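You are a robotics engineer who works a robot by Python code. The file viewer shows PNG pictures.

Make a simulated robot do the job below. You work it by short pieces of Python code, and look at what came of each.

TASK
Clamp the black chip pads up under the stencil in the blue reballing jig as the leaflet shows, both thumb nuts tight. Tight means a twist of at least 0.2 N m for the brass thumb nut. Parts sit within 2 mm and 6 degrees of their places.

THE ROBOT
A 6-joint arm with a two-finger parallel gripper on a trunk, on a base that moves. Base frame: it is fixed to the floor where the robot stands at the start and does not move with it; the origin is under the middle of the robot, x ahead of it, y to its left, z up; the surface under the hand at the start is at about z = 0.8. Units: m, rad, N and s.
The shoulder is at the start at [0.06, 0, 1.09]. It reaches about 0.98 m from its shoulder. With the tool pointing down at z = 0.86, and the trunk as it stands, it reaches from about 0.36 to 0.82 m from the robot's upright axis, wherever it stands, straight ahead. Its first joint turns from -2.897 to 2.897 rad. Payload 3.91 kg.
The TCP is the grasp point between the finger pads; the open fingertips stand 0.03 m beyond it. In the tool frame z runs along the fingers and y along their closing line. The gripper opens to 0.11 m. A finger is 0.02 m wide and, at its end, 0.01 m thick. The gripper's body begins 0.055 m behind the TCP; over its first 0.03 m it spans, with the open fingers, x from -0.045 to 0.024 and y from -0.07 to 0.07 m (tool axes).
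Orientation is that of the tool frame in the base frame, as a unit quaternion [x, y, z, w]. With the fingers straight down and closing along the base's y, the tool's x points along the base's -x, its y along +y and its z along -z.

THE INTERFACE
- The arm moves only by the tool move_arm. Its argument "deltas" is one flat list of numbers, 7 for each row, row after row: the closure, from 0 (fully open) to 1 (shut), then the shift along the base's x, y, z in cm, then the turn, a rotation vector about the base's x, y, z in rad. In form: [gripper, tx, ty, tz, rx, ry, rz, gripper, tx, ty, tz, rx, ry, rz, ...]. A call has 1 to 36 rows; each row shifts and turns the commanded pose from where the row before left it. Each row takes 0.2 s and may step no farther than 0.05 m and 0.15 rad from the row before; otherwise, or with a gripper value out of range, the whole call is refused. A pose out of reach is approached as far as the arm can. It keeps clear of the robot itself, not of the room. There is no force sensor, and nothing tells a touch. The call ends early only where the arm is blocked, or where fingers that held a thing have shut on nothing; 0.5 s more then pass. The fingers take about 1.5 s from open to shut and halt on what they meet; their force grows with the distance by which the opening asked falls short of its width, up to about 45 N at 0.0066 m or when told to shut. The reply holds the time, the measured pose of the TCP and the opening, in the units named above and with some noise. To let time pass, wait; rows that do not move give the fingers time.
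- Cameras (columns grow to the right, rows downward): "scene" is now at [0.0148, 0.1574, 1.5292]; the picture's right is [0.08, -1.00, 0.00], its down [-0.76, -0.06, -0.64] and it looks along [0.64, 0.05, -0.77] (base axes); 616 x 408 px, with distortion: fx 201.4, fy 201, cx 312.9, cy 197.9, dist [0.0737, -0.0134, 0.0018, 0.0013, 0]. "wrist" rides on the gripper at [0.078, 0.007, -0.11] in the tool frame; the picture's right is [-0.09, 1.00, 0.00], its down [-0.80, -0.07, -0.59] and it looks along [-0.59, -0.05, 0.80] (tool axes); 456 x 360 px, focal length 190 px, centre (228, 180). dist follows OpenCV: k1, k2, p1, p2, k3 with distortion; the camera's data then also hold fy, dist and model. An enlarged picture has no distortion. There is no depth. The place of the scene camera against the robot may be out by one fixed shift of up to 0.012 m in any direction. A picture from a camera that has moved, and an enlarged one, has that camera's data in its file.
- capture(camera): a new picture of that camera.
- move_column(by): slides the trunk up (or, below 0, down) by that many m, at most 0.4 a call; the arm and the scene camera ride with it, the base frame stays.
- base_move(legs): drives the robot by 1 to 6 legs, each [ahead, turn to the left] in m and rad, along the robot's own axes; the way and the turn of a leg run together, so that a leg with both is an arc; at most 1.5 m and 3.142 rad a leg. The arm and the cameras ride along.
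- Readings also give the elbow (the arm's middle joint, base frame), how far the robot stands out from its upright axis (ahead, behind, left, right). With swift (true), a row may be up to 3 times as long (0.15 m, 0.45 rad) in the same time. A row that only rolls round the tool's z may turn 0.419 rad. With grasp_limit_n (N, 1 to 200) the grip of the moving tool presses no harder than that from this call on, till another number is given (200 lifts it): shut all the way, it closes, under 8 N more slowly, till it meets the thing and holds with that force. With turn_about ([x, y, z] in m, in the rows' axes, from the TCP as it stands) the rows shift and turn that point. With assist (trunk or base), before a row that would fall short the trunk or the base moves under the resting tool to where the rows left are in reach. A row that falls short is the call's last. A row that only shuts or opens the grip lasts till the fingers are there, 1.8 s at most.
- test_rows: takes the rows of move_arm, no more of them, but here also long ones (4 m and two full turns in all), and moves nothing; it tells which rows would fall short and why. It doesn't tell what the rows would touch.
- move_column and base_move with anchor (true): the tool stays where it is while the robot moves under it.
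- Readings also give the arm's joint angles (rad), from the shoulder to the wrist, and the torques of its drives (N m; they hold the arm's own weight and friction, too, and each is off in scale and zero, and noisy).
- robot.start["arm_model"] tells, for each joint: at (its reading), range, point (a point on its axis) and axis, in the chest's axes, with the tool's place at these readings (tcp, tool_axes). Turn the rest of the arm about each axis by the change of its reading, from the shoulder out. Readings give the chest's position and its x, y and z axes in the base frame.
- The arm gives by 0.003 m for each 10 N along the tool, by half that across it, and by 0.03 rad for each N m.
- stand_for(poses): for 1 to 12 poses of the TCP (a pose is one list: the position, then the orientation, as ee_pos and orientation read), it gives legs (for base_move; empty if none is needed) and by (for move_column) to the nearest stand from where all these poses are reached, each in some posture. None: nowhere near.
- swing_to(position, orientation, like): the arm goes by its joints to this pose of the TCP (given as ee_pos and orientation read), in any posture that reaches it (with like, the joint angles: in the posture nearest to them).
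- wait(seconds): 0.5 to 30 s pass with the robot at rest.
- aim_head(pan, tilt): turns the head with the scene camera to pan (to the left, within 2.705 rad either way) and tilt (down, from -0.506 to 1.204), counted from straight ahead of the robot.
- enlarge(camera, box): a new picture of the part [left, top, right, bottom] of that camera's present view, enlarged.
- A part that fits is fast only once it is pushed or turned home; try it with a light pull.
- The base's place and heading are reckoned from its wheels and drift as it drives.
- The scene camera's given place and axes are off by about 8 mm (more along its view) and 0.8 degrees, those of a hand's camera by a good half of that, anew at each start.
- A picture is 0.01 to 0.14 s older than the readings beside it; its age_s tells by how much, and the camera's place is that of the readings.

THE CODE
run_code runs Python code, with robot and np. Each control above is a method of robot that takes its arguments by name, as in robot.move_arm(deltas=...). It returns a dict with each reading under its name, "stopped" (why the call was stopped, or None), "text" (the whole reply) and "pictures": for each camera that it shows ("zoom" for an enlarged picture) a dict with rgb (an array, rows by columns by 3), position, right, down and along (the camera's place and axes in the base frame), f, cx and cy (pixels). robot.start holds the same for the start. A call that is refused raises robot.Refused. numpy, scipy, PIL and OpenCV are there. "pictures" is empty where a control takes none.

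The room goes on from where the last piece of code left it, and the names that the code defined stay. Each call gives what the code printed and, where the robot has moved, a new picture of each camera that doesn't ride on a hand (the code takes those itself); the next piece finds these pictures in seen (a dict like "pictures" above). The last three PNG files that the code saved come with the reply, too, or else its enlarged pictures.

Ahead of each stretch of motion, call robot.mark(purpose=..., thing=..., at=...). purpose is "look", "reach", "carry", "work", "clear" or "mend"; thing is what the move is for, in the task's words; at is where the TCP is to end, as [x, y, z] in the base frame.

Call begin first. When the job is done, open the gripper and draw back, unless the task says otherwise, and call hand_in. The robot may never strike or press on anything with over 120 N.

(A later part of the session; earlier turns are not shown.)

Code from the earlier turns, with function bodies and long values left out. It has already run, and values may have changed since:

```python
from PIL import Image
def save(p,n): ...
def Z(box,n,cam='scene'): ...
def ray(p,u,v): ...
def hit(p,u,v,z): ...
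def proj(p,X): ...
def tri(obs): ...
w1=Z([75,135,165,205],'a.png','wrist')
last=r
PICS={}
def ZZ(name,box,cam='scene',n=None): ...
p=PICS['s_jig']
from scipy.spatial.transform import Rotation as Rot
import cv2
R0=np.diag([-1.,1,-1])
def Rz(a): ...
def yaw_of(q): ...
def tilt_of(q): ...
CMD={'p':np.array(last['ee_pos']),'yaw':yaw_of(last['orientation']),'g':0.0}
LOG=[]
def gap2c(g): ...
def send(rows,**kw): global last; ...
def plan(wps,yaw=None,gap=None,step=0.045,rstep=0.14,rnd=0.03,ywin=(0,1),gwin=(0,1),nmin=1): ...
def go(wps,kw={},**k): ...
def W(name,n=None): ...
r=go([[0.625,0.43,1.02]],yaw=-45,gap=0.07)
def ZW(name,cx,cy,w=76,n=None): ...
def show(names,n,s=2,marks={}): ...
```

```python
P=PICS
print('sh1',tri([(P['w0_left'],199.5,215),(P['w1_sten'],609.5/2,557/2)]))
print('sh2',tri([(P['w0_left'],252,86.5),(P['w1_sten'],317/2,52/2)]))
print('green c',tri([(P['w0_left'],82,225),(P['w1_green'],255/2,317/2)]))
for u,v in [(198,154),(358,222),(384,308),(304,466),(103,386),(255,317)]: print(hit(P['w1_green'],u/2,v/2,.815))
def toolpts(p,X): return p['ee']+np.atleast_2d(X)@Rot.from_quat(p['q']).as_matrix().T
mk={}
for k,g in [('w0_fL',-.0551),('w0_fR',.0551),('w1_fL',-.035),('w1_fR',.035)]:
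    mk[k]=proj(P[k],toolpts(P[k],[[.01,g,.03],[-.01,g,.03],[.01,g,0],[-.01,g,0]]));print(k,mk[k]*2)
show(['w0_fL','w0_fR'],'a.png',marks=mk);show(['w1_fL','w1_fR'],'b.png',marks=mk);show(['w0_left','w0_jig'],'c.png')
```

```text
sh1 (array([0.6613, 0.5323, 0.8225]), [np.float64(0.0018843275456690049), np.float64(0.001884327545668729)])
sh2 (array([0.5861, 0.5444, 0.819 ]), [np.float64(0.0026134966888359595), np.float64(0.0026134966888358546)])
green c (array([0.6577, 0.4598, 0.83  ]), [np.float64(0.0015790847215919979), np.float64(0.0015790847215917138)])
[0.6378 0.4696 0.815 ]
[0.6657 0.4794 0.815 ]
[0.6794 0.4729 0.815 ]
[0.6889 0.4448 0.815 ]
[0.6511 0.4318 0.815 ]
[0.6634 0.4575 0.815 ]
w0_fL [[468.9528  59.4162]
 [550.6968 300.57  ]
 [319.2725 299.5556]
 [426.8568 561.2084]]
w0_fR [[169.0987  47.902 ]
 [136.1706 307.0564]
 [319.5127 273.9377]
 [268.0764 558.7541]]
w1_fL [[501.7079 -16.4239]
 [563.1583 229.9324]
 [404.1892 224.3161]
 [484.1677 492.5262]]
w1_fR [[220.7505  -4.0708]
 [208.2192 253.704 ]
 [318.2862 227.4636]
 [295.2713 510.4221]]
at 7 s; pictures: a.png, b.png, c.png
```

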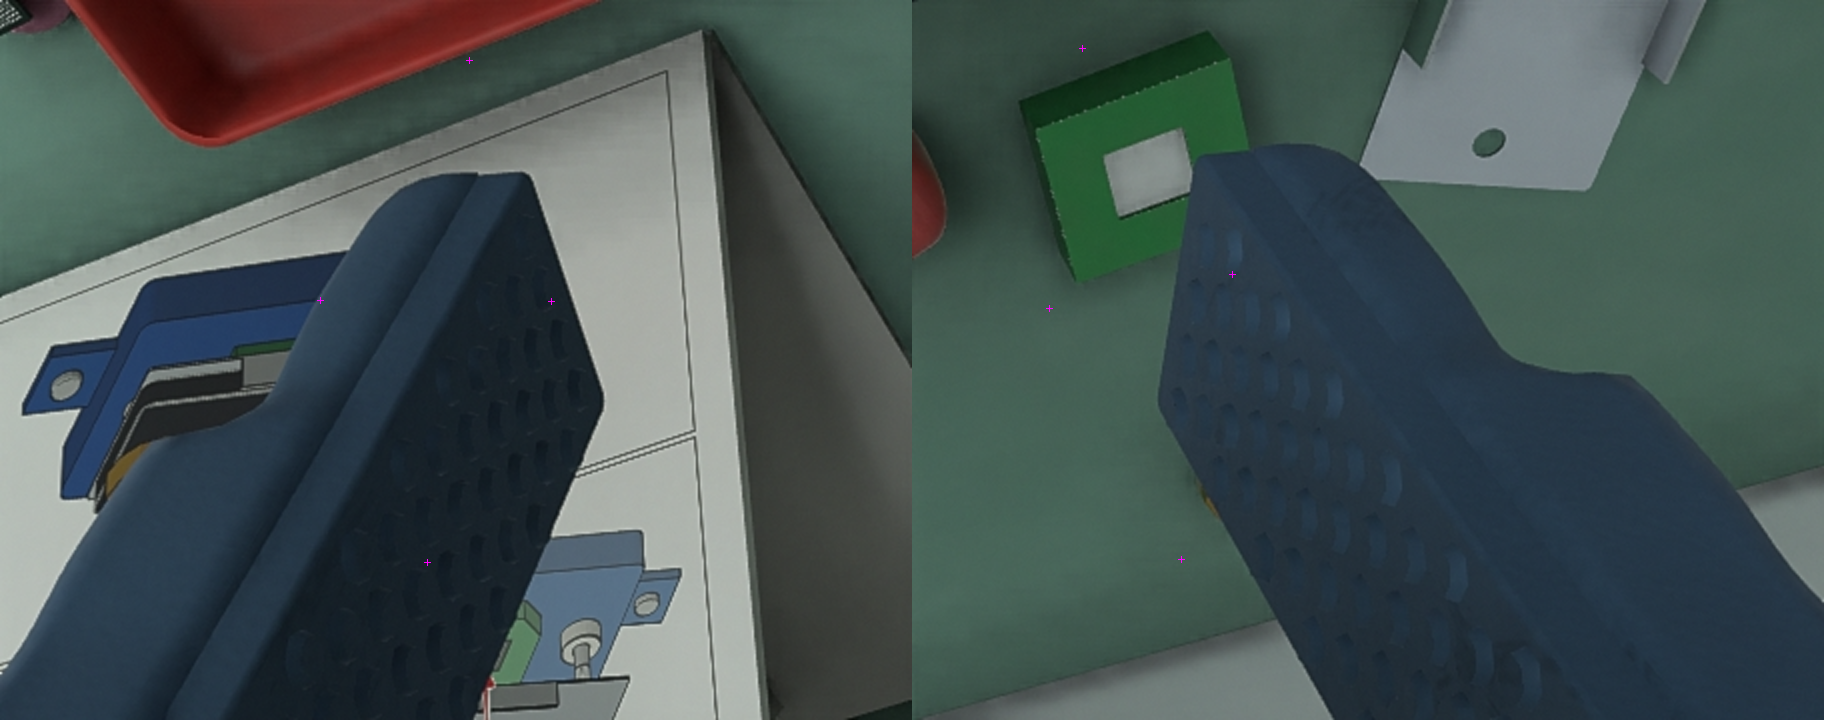

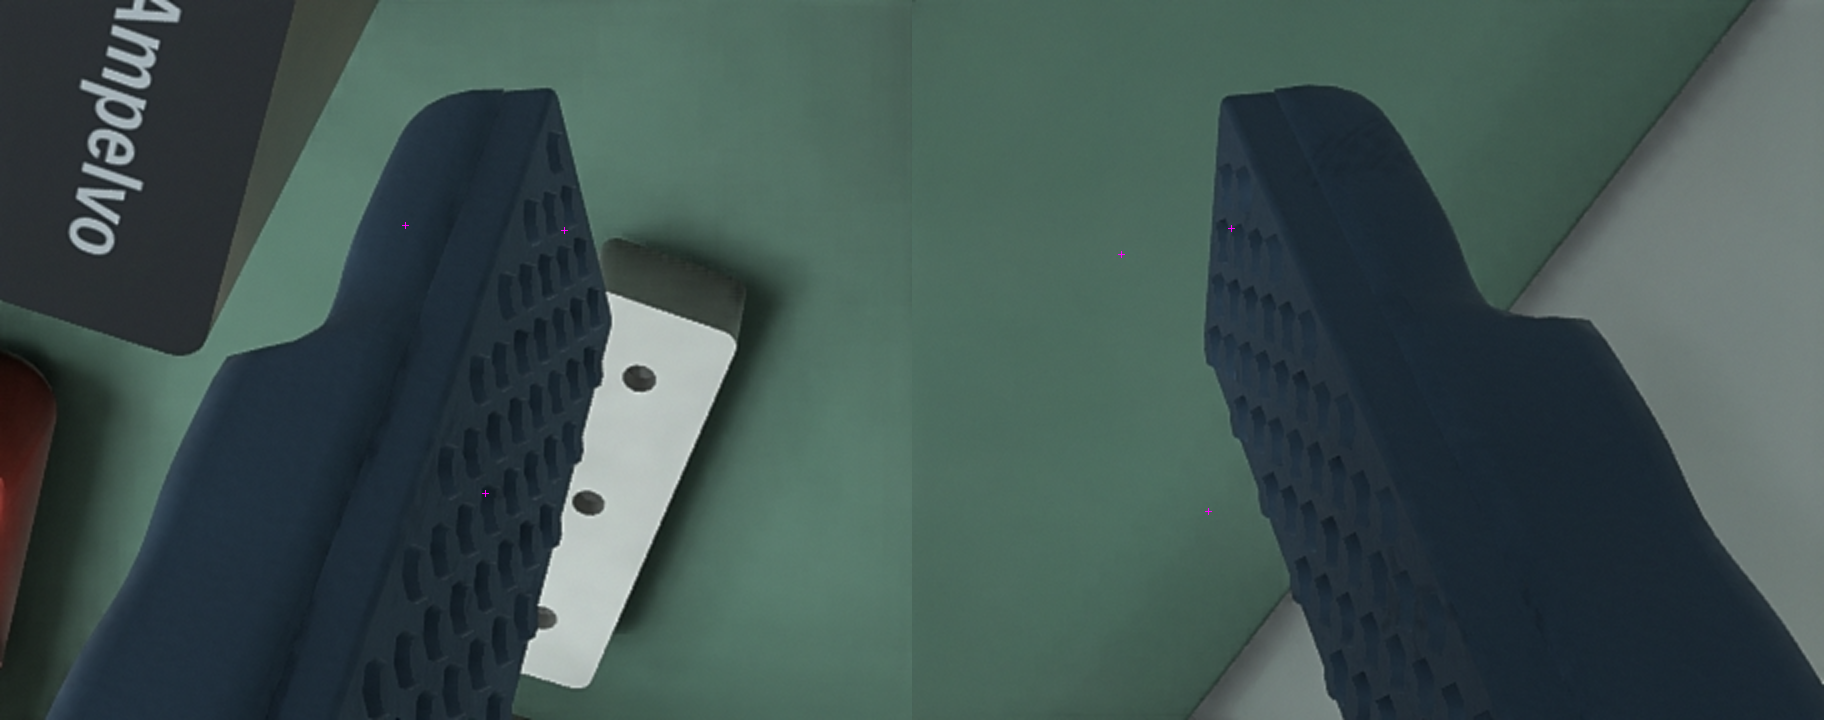

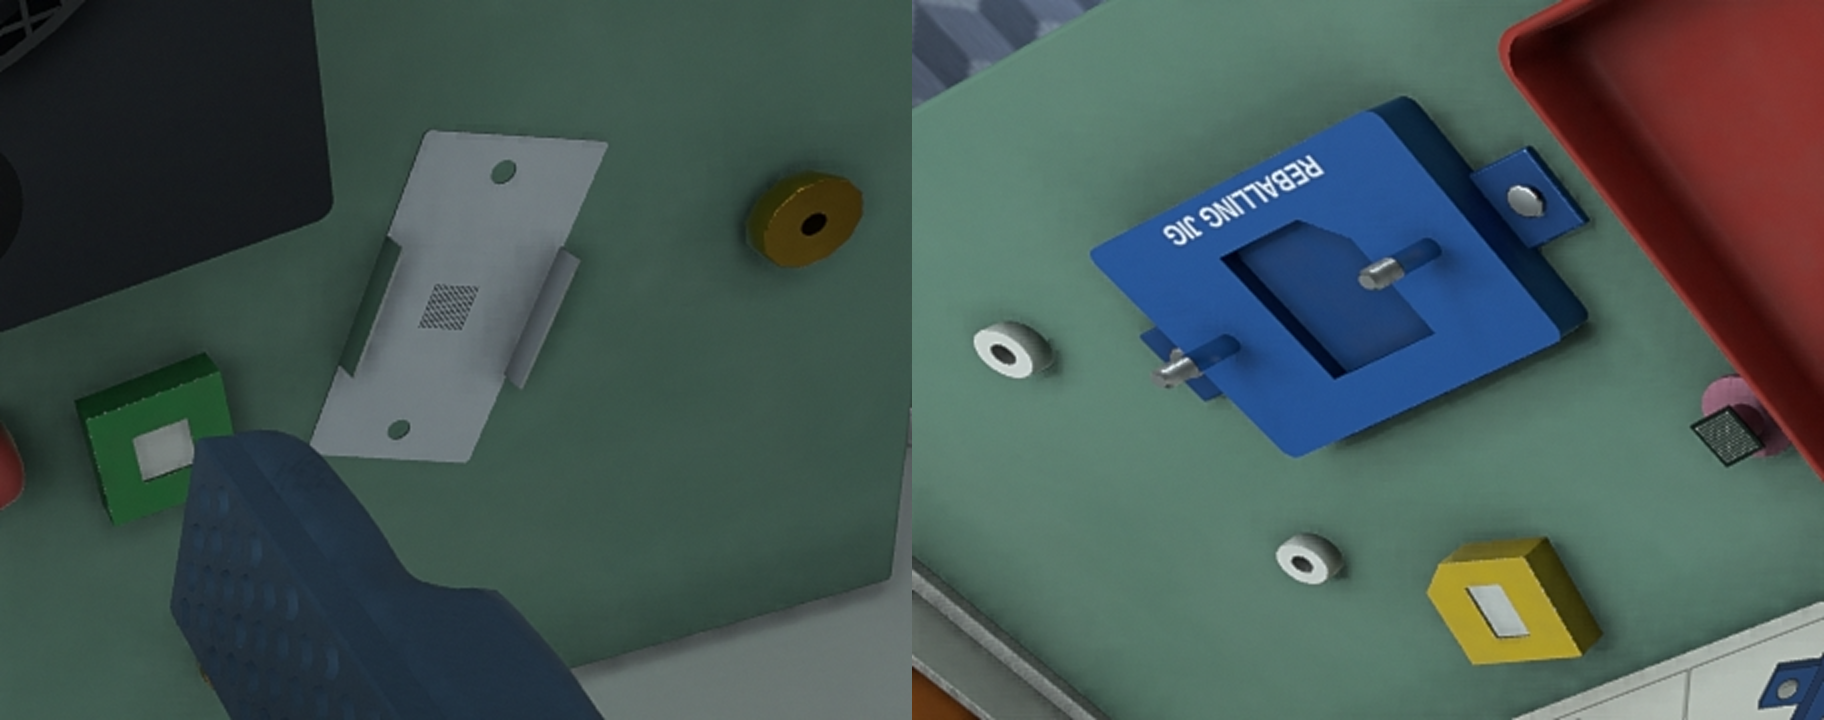

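```python
from scipy.optimize import least_squares
OBS=[]  # (pic, point, u, v, sigma px)
def ob(pic,d,s=2,sig=0.7,dx=0):
    for k,(u,v) in d.items():
        OBS[:]=[o for o in OBS if not(o[0]==pic and o[1]==k)]
        OBS.append((pic,k,(u-dx)/s,v/s,sig))
FOBS=[] # pic, sx, sy, gap,u,v
def fob(pic,sx,sy,gap,u,v,dx=0): FOBS.append((pic,sx,sy,gap,(u-dx)/2,v/2))
fob('w0_fL',1,-1,.11,528,171);fob('w0_fL',-1,-1,.11,606,402);fob('w0_fR',1,1,.11,1198,156,912);fob('w0_fR',-1,1,.11,1157,404,912)
fob('w1_fL',1,-1,.07,554,87);fob('w1_fL',-1,-1,.07,613,322);fob('w1_fR',1,1,.07,1222,96,912);fob('w1_fR',-1,1,.07,1204,345,912)
ob('w0_left',dict(sh1=(398.5,429.5),sh2=(503.5,172),sc=(448.5,307.5),nut2=(813.5,224),gA=(219,373),gE=(87,418),spk=(334,216)))
ob('w0_fR',dict(gA=(1230,58),gE=(1037,128),gD=(1078,284),sh1=(1488.5,142.5)),dx=912)
ob('w1_green',dict(gA=(198,154),gB=(358,222),gC=(384,308),gD=(304,466),gE=(103,386),nut1=(724.5,464)))
ob('w1_sten',dict(sh1=(609.5,557),sh2=(317,52),sc=(473.5,322)))
ob('s_left',dict(gD=(497,172),gE=(510,238),gA=(422,252),gB=(416,205),gC=(433,182),nut1=(422.5,73.5),nut2=(66.5,285.5),sh1=(310,207.5),sh2=(240,346),sc=(276,274)),s=1,sig=1)
ob('w0_jig',dict(boltL=(1524,201),sp1=(1302,563.5),sp2=(1002.5,354.5),chip=(1727,437),postL=(1370,280),pkNR=(1220,260),pkFR=(1336,379),pkFL=(1435,334)),dx=912)
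ob('s_jig',dict(boltL=(167,273.5),sp1=(396,100.5),sp2=(536.5,244),chip=(82,129),postL=(243,229),pkNR=(361,269),pkFR=(319,195),pkFL=(243,210)),s=1,sig=1)
OBS[:]=[o for o in OBS if o[1]!='spk']
def camR(p): 
    R=np.c_[p['right'],p['down'],p['along']]; U,_,V=np.linalg.svd(R); return U@V
def nominal():
    ts=[];Rs=[];seen_t=set()
    for p in PICS.values():
        if p['cam']=='wrist' and p['t'] not in seen_t:
            seen_t.add(p['t']);R=Rot.from_quat(p['q']).as_matrix();ts.append(R.T@(p['position']-p['ee']));Rs.append(R.T@camR(p))
    ts.append(R0.T@(np.array([0.2978,0.2181,1.2523])-[0.3748,0.2098,1.1433]));Rs.append(R0.T@camR(w1))
    return np.mean(ts,0),Rot.from_matrix(Rs).mean().as_matrix(),np.array(ts),Rs
TN,RN,_,_=nominal(); TN=np.array([.0778,.0072,-.11])
def toolpose(p):
    R=camR(p)@RN.T; return p['position']-R@TN,R
CAL={'he':np.zeros(6),'sc':np.zeros(6),'fw':np.zeros(3),'v':{},'X':{}}
def campose(p,he=None,sc=None,v=None):
    he=CAL['he'] if he is None else he; sc=CAL['sc'] if sc is None else sc
    if p['cam']=='scene':
        return p['position']+sc[:3],camR(p)@Rot.from_rotvec(sc[3:]).as_matrix()
    t,R=tp(p,v)
    return t+R@(TN+he[:3]),R@RN@Rot.from_rotvec(he[3:]).as_matrix()
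def tp(p,v=None):
    v=CAL['v'].get(p['t'],np.zeros(6)) if v is None else v
    if 'tp' not in p: p['tp']=toolpose(p)
    t,R=p['tp']; return t+v[:3],Rot.from_rotvec(v[3:]).as_matrix()@R
def C(name):
    p=PICS[name]; t,R=campose(p); return dict(position=t,right=R[:,0],down=R[:,1],along=R[:,2],f=p['f'],cx=p['cx'],cy=p['cy'])
def CT(name):
    p=PICS[name];he=CAL['he'];R=RN@Rot.from_rotvec(he[3:]).as_matrix(); return dict(position=TN+he[:3],right=R[:,0],down=R[:,1],along=R[:,2],f=p['f'],cx=p['cx'],cy=p['cy'])
EXTRA=[]
def BA(sp=0.0004,sr=0.0015,verbose=True):
    names=sorted({o[1] for o in OBS}); names=[n for n in names if len({(PICS[o[0]]['cam'],PICS[o[0]]['t'] if PICS[o[0]]['cam']=='wrist' else 0) for o in OBS if o[1]==n})>1]
    obs=[o for o in OBS if o[1] in names]
    ts=sorted({PICS[o[0]]['t'] for o in obs if PICS[o[0]]['cam']=='wrist'})
    X0=[CAL['X'].get(n,None) if n in CAL['X'] else tri([(C(o[0]),o[2],o[3]) for o in obs if o[1]==n])[0] for n in names]
    x0=np.r_[CAL['he'],CAL['sc'],CAL['fw'],np.zeros(6*len(ts)),np.ravel(X0)]
    bypic={}
    for o in obs: bypic.setdefault(o[0],[]).append(o)
    pre={k:(np.array([names.index(o[1]) for o in L]),np.array([o[2:4] for o in L]),np.array([o[4] for o in L])) for k,L in bypic.items()}
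    def res(x,det=False):
        he,sc,fw=x[:6],x[6:12],x[12:15];V=x[15:15+6*len(ts)].reshape(-1,6);X=x[15+6*len(ts):].reshape(-1,3)
        r=[he[:3]/.006,he[3:]/.008,sc[:3]/.01,sc[3:]/.014,fw/[.0005,.0003,.0004],(V/np.r_[[sp]*3,[sr]*3]).ravel()];D={}
        for k,(ii,uv,sg) in pre.items():
            p=PICS[k];t,R=campose(p,he,sc,V[ts.index(p['t'])] if p['cam']=='wrist' else None)
            Y=(X[ii]-t)@R;e=Y[:,:2]/Y[:,2:]*p['f']+[p['cx'],p['cy']]-uv;r.append((e/sg[:,None]).ravel());D[k]=e
        R=RN@Rot.from_rotvec(he[3:]).as_matrix();E=[]
        for k,sx,sy,g,u,v in FOBS:
            p=PICS[k];Y=(np.array([sx*(.01+fw[0]),sy*(g/2+fw[1]),.03+fw[2]])-TN-he[:3])@R
            e=Y[:2]/Y[2]*p['f']+[p['cx']-u,p['cy']-v];r.append(e/1.2);E.append(e)
        D['fingers']=np.array(E);XD=dict(zip(names,X))
        for fn in EXTRA: r.append(np.atleast_1d(fn(XD)))
        return D if det else np.concatenate(r)
    s=least_squares(res,x0,x_scale=1e-3,loss='soft_l1',f_scale=2.5);x=s.x
    sd=np.sqrt(np.diag(np.linalg.inv(s.jac.T@s.jac)))
    CAL.update(he=x[:6],sc=x[6:12],fw=x[12:15],v=dict(zip(ts,x[15:15+6*len(ts)].reshape(-1,6))),X=dict(zip(names,x[15+6*len(ts):].reshape(-1,3))))
    print('cost',round(s.cost,1),'n',len(s.fun)-len(x),'he',np.round(x[:6]*1e3,2),'sd',np.round(sd[:6]*1e3,2),'\nsc',np.round(x[6:12]*1e3,1),'fw',np.round(x[12:15]*1e3,2))
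    if verbose:
        for t in ts: print(' view',t,np.round(CAL['v'][t]*1e3,2))
        for n,s_ in zip(names,sd[15+6*len(ts):].reshape(-1,3)): print(' ',n,CAL['X'][n],np.round(s_*1e3,1))
        print({k:round(float(np.abs(e).max()),1) for k,e in res(x,True).items()})
EXTRA.append(lambda X:[(X['sh1'][2]-X['sh2'][2])/.0002,(X['sh1'][2]-X['sc'][2])/.0002]+[(X['gA'][2]-X[k][2])/.0002 for k in('gB','gC','gD','gE')]+[(X['nut1'][2]-X['nut2'][2])/.0002,(X['sp1'][2]-X['sp2'][2])/.0002])
BA()
```

```text
cost 18.0 n 60 he [ 3.29 -3.59  6.1   7.97 -6.04  1.33] sd [0.63 0.47 0.78 3.42 2.74 1.25] 
sc [ 7.1  3.4 -1.9 -3.9 -1.3  2. ] fw [-0.37  0.48 -0.03]
 view 5.2 [-0.11 -0.02 -0.1  -0.57  0.48  0.7 ]
 view 7.3 [ 0.1   0.01  0.1   0.13 -0.32 -0.51]
  boltL [ 0.5267 -0.0257  0.8103] [1.5 3.7 4.8]
  chip [0.5993 0.0081 0.8207] [2.2 3.5 5. ]
  gA [0.6299 0.4705 0.8121] [0.7 0.8 1.8]
  gB [0.6573 0.48   0.8121] [0.8 0.8 1.8]
  gC [0.6708 0.4736 0.8122] [0.8 0.8 1.8]
  gD [0.6801 0.4456 0.8121] [0.8 0.8 1.8]
  gE [0.6423 0.4329 0.8121] [0.8 0.8 1.8]
  nut1 [0.7377 0.4944 0.812 ] [1.4 0.9 2.5]
  nut2 [0.5995 0.6288 0.812 ] [1.1 1.7 2.5]
  pkFL [ 0.5596 -0.0652  0.8196] [1.9 4.3 4.9]
  pkFR [ 0.5714 -0.1047  0.8183] [2.1 4.9 5.1]
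  pkNR [ 0.5327 -0.1162  0.8186] [1.7 4.9 5. ]
  postL [ 0.5344 -0.052   0.846 ] [1.6 3.9 4.4]
  sc [0.6212 0.5399 0.7997] [0.8 1.  2.1]
  sh1 [0.6605 0.5339 0.7997] [0.9 1.  2.1]
  sh2 [0.5816 0.5458 0.7997] [0.8 1.1 2.1]
  sp1 [ 0.6354 -0.1606  0.8118] [2.9 5.9 5.6]
  sp2 [ 0.5567 -0.2083  0.8118] [2.2 6.5 5.6]
{'w0_left': 0.9, 'w0_fR': 1.0, 'w1_green': 0.9, 'w1_sten': 0.1, 's_left': 2.0, 'w0_jig': 0.5, 's_jig': 0.7, 'fingers': 1.0}
at 7 s; pictures: none, as the robot has not moved
```

```python
robot.mark(purpose='reach',thing='green insert',at=[0.655,0.458,0.838])
r=go([[0.655,0.458,0.95],[0.655,0.458,0.88]],yaw=-71.4,gap=0.054,ywin=(0,.7))
W('w2','c.png')
def px(name,X): return proj(C(name),X)
def ZP(name,full,X,w=76,n=None):
    u,v=px(full,X)[0]; return ZW(name,u,v,w,n)
X=CAL['X']
ZP('w2_green','w2',(X['gA']+X['gD'])/2,76);ZP('w2_sten','w2',(X['sh1']+X['nut1'])/2,130)
show(['w2_green','w2_sten'],'a.png')
ZW('w2_fL',190,180);ZW('w2_fR',280,172);show(['w2_fL','w2_fR'],'b.png')
print(px('w2_green',[X[k] for k in('gA','gB','gC','gD','gE')])*2)
```

```text
t 9.1 stop None cmd [0.655 0.458 0.88 ] -71.4 err mm [-0.1  0.  -0.3] dyaw -0.05 tilt [-0.0035 -0.0049] gap 0.0539 
   q [-0.674, 0.834, 0.0, 1.559, 0.0, 0.754, 1.923] tau [-0.18, -23.89, -0.6, -6.41, 0.07, 0.0, 0.1] chest z 1.0903
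cam in tool (read) [ 0.0782  0.0073 -0.11  ] [-0.5907 -0.0503  0.8054] [-0.0861  0.9963 -0.001 ] (cmd) [ 0.0786  0.0078 -0.1094] [-0.5934 -0.0547  0.8031] [-0.087   0.9962  0.0036]
[[181.2762 144.9373]
 [556.3328 109.2431]
 [699.7186 225.68  ]
 [702.9294 549.353 ]
 [245.747  583.4966]]
at 9 s; pictures: scene, c.png, a.png, b.png
```

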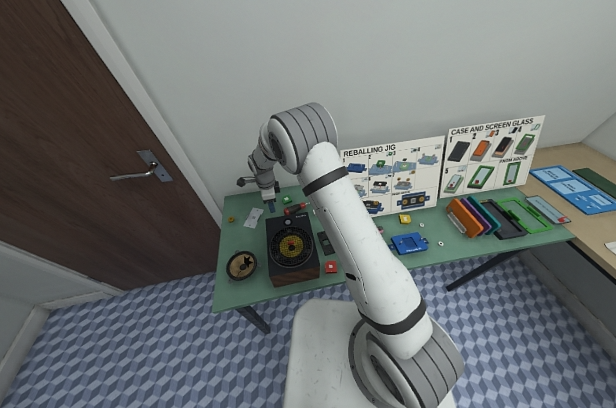

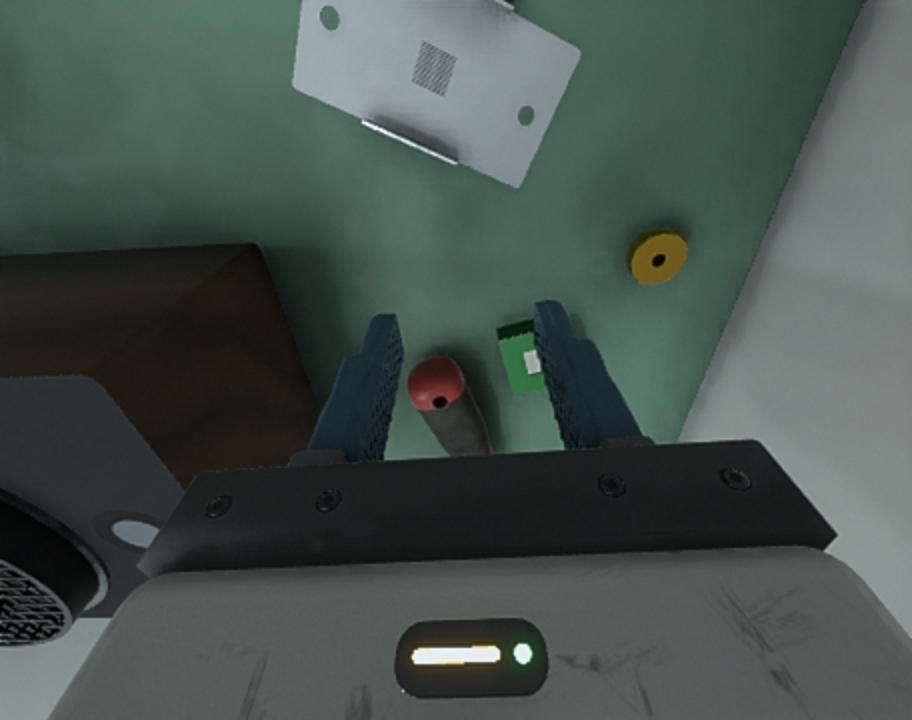

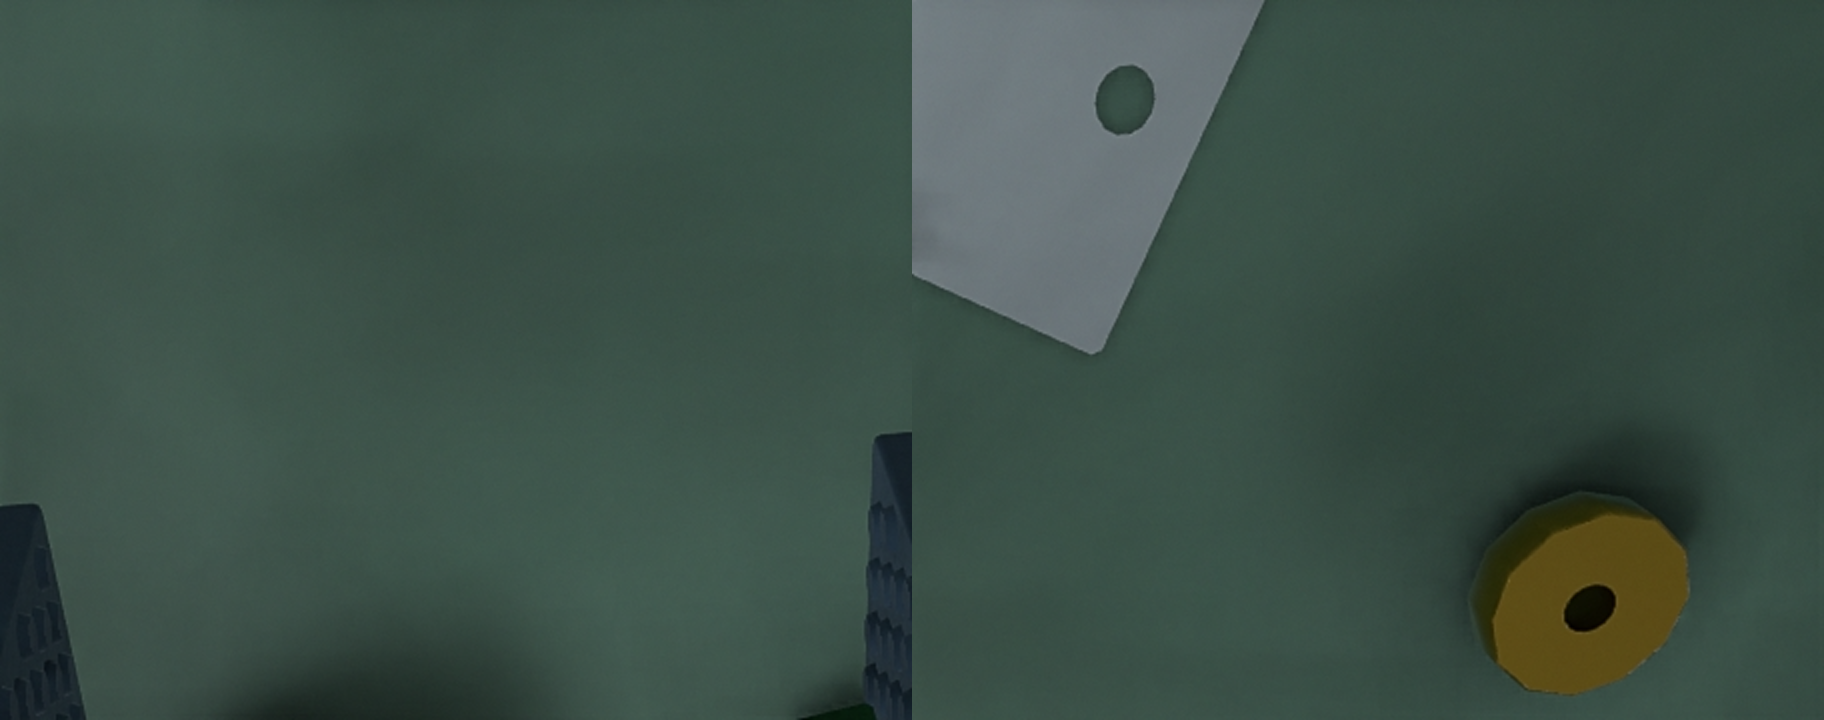

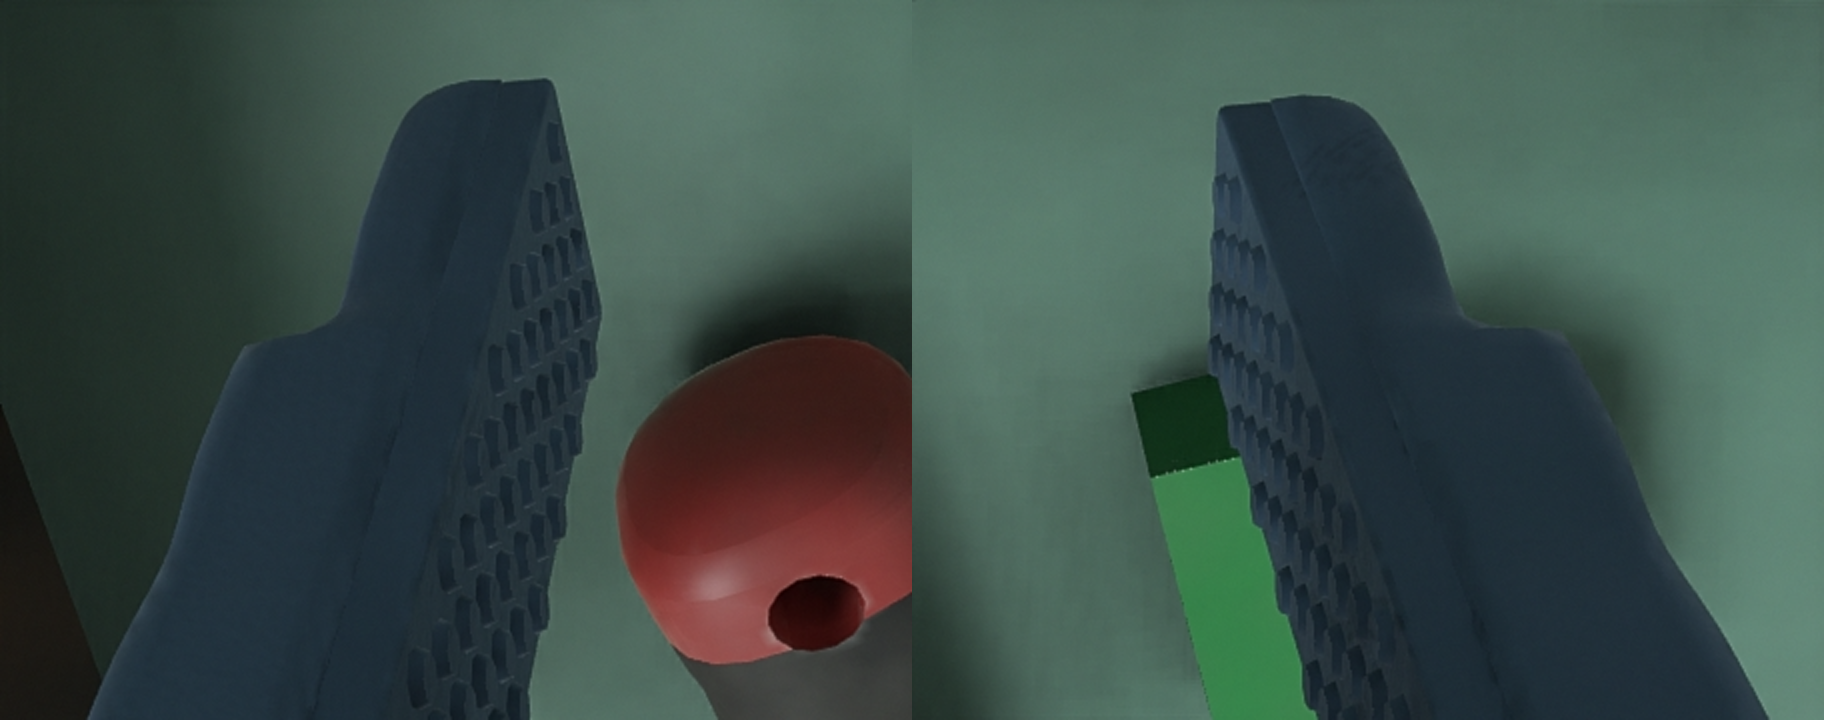

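```python
print(px('w2_sten',[X['sh1'],X['nut1']])*2+[912,0])
print('screwdriver hole before',tri([(C('w1_green'),31/2,607/2),(C('s_left'),579,198)]))
print('now',hit(C('w2_fL'),816/2,613/2,.829))
print('nest now',hit(C('w2_fR'),(1152-912)/2,478/2,.812),hit(C('w2'),534/2,361/2,.812))
ZZ('s_left2',[240,180,315,230],n='a.png');ZW('w2_g',268,176,76,'b.png')
W('w2b','c.png');
```

```text
[[1118.9687   85.0087]
 [1585.2128  598.1477]]
screwdriver hole before (array([0.6543, 0.3995, 0.8303]), [np.float64(0.00012888728507618304), np.float64(0.00012888728507631515)])
now [0.6558 0.397  0.829 ]
nest now [0.6981 0.4214 0.812 ] [0.7029 0.4246 0.812 ]
cam in tool (read) [ 0.0781  0.0072 -0.1101] [-0.5906 -0.0502  0.8054] [-0.0859  0.9962 -0.0009] (cmd) [ 0.0785  0.0078 -0.1095] [-0.5934 -0.0546  0.8031] [-0.0868  0.9962  0.0037]
at 9 s; pictures: a.png, b.png, c.png
```

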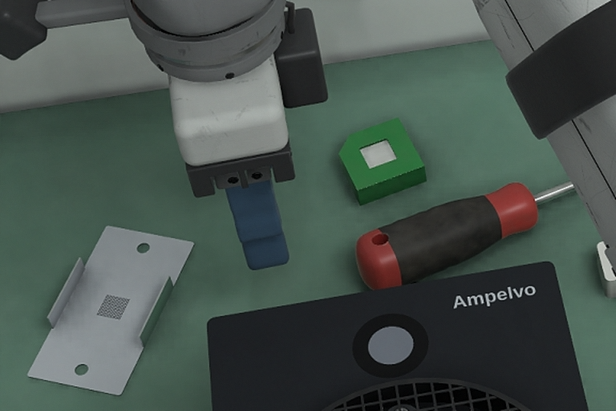

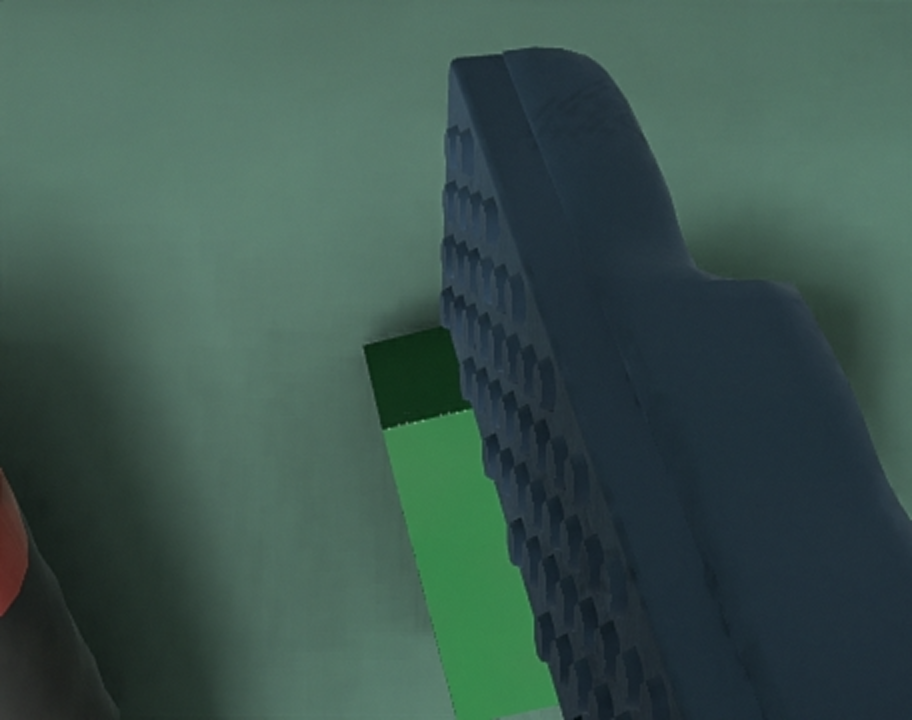

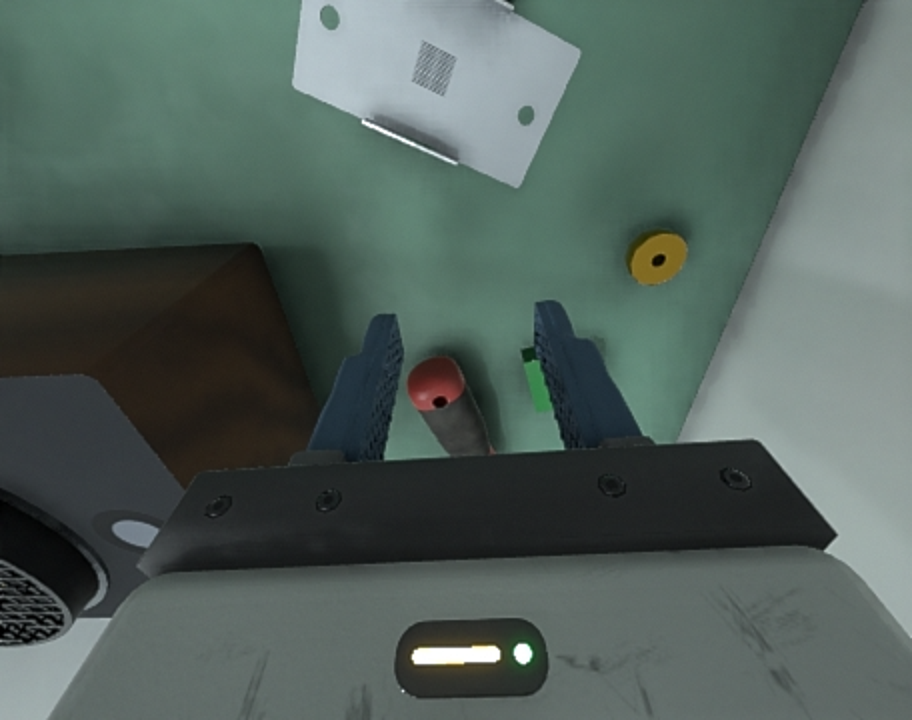

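```python
ob('w2_sten',dict(sh1=(1125,100),nut1=(1590,608.5)),dx=912)
ob('w2_fL',dict(scr=(816,613)),sig=1.5);ob('w1_green',dict(scr=(31,607)),sig=1.5);ob('s_left',dict(scr=(579,198)),s=1,sig=1.5)
fob('w2_fL',1,-1,.054,552,77);fob('w2_fL',-1,-1,.054,603,312);fob('w2_fR',1,1,.054,1219,106,912)
ZW('w2_sh2',190,30,90);ZZ('s_green',[275,190,302,208],n='b.png');show(['w2_sh2'],'a.png')
```

```text
at 9 s; pictures: b.png, a.png
```

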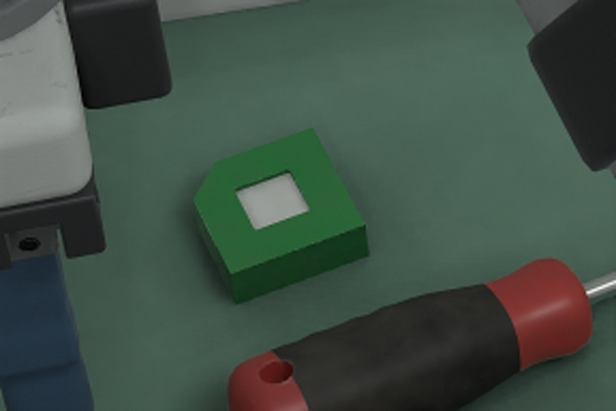

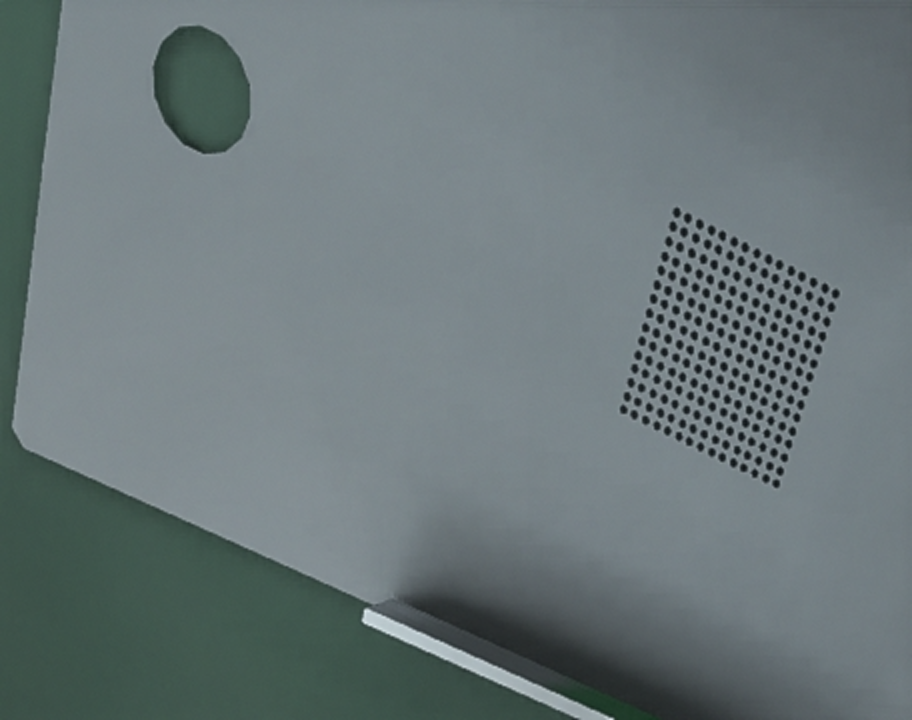

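```python
ob('w2_sh2',dict(sh2=(202,90),sc=(728,351.5)))
ob('w2_g',dict(hA=(383,430),hAb=(363,346)),sig=1);ob('s_green',dict(hA=(230,272),hAb=(236,304)),s=1,sig=2.5)
BA();X=CAL['X']
zt=X['gA'][2]
g=np.array([hit(C('s_green'),u,v,zt) for u,v in [(230,272),(194,200),(213,162),(313,128),(366,224)]]);print(g,(g[0]+g[3])/2)
print([np.degrees(np.arctan2(*(b-a)[1::-1])) for a,b in [(g[4],g[3]),(g[0],g[1]),(g[4],g[0]),(g[3],g[2])]])
print('screwdriver far side',[hit(C('s_green'),u,v,.826) for u,v in [(272,350),(380,305),(485,284),(545,259)]])
```

```text
cost 33.4 n 79 he [ 4.13 -3.29  6.07  3.25 -7.44  1.24] sd [0.48 0.35 0.67 2.32 2.07 1.14] 
sc [10.9  3.5 -1.8 -6.6 -1.1  1.6] fw [-0.32  0.63 -0.03]
 view 5.2 [-0.24 -0.11 -0.27 -1.05  1.66  0.32]
 view 7.3 [ 0.42 -0.15  0.14 -0.38 -1.5  -0.38]
 view 9.1 [-0.17  0.26  0.12 -0.08  0.13  0.14]
  boltL [ 0.5262 -0.0243  0.8141] [1.4 3.1 4.1]
  chip [0.5982 0.0094 0.8248] [2.  2.9 4.2]
  gA [0.6307 0.4697 0.8125] [0.5 0.5 1. ]
  gB [0.6581 0.4791 0.8125] [0.5 0.5 1. ]
  gC [0.6716 0.4728 0.8126] [0.5 0.5 1. ]
  gD [0.6809 0.4448 0.8125] [0.5 0.5 1. ]
  gE [0.6431 0.4321 0.8124] [0.5 0.5 1. ]
  hA [0.6981 0.4212 0.8122] [0.6 0.8 1.3]
  hAb [0.698  0.4211 0.7983] [0.6 0.8 1.4]
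  nut1 [0.7388 0.4935 0.8122] [0.8 0.6 1.3]
  nut2 [0.6004 0.6277 0.8122] [0.8 1.  1.3]
  pkFL [ 0.5588 -0.0634  0.8238] [1.8 3.6 4.2]
  pkFR [ 0.5704 -0.1026  0.8226] [1.9 4.2 4.4]
  pkNR [ 0.5321 -0.114   0.8228] [1.6 4.2 4.3]
  postL [ 0.5337 -0.0502  0.8499] [1.5 3.3 3.8]
  sc [0.622  0.5389 0.8001] [0.4 0.5 1.1]
  scr [0.6552 0.3987 0.8311] [0.5 0.7 1.1]
  sh1 [0.6614 0.5329 0.8   ] [0.5 0.5 1.1]
  sh2 [0.5825 0.5448 0.8001] [0.5 0.5 1.1]
  sp1 [ 0.6338 -0.1579  0.8166] [2.8 5.2 4.9]
  sp2 [ 0.5557 -0.2052  0.8166] [2.  5.7 4.9]
{'w0_left': 0.9, 'w0_fR': 1.1, 'w1_green': 0.8, 'w1_sten': 0.2, 's_left': 1.9, 'w0_jig': 0.4, 's_jig': 0.7, 'w2_sten': 0.4, 'w2_fL': 0.5, 'w2_sh2': 0.1, 'w2_g': 0.5, 's_green': 9.4, 'fingers': 1.0}
[[0.7011 0.421  0.8125]
 [0.7256 0.4355 0.8125]
 [0.7398 0.4327 0.8125]
 [0.7546 0.4066 0.8125]
 [0.7209 0.3863 0.8125]] [0.7278 0.4138 0.8125]
[np.float64(31.029308749612937), np.float64(30.584584554545472), np.float64(119.71617724972222), np.float64(119.51384868211872)]
screwdriver far side [array([0.6658, 0.4021, 0.826 ]), array([0.6829, 0.3758, 0.826 ]), array([0.6922, 0.3487, 0.826 ]), array([0.702 , 0.3337, 0.826 ])]
at 9 s; pictures: none, as the robot has not moved
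```

```python
robot.mark(purpose='reach',thing='green insert',at=[0.7253,0.4139,0.837])
r=go([[0.7253,0.4139,0.882],[0.7253,0.4139,0.86]],yaw=-60,ywin=(0,.7),rnd=0.015,step=0.035)
W('w3','c.png')
ZP('w3_green','w3',[0.7253,0.4139,0.81],100,'a.png')
ZZ('s_jig2',[388,228,432,258]);show(['s_jig2'],'b.png')
```

```text
t 10.7 stop None cmd [0.7253 0.4139 0.86  ] -60.0 err mm [-0.2 -0.5  0.9] dyaw 0.15 tilt [-0.0055 -0.0015] gap 0.0539 
   q [-0.55, 0.929, 0.0, 1.421, 0.0, 0.798, 1.595] tau [-0.28, -25.32, -0.69, -6.64, -0.03, 0.0, 0.19] chest z 1.0903
cam in tool (read) [ 0.0794  0.0067 -0.1094] [-0.5938 -0.0519  0.8029] [-0.0883  0.996  -0.0009] (cmd) [ 0.0789  0.0067 -0.1104] [-0.5928 -0.0547  0.8035] [-0.0856  0.9963  0.0047]
at 11 s; pictures: scene, c.png, a.png, b.png
```

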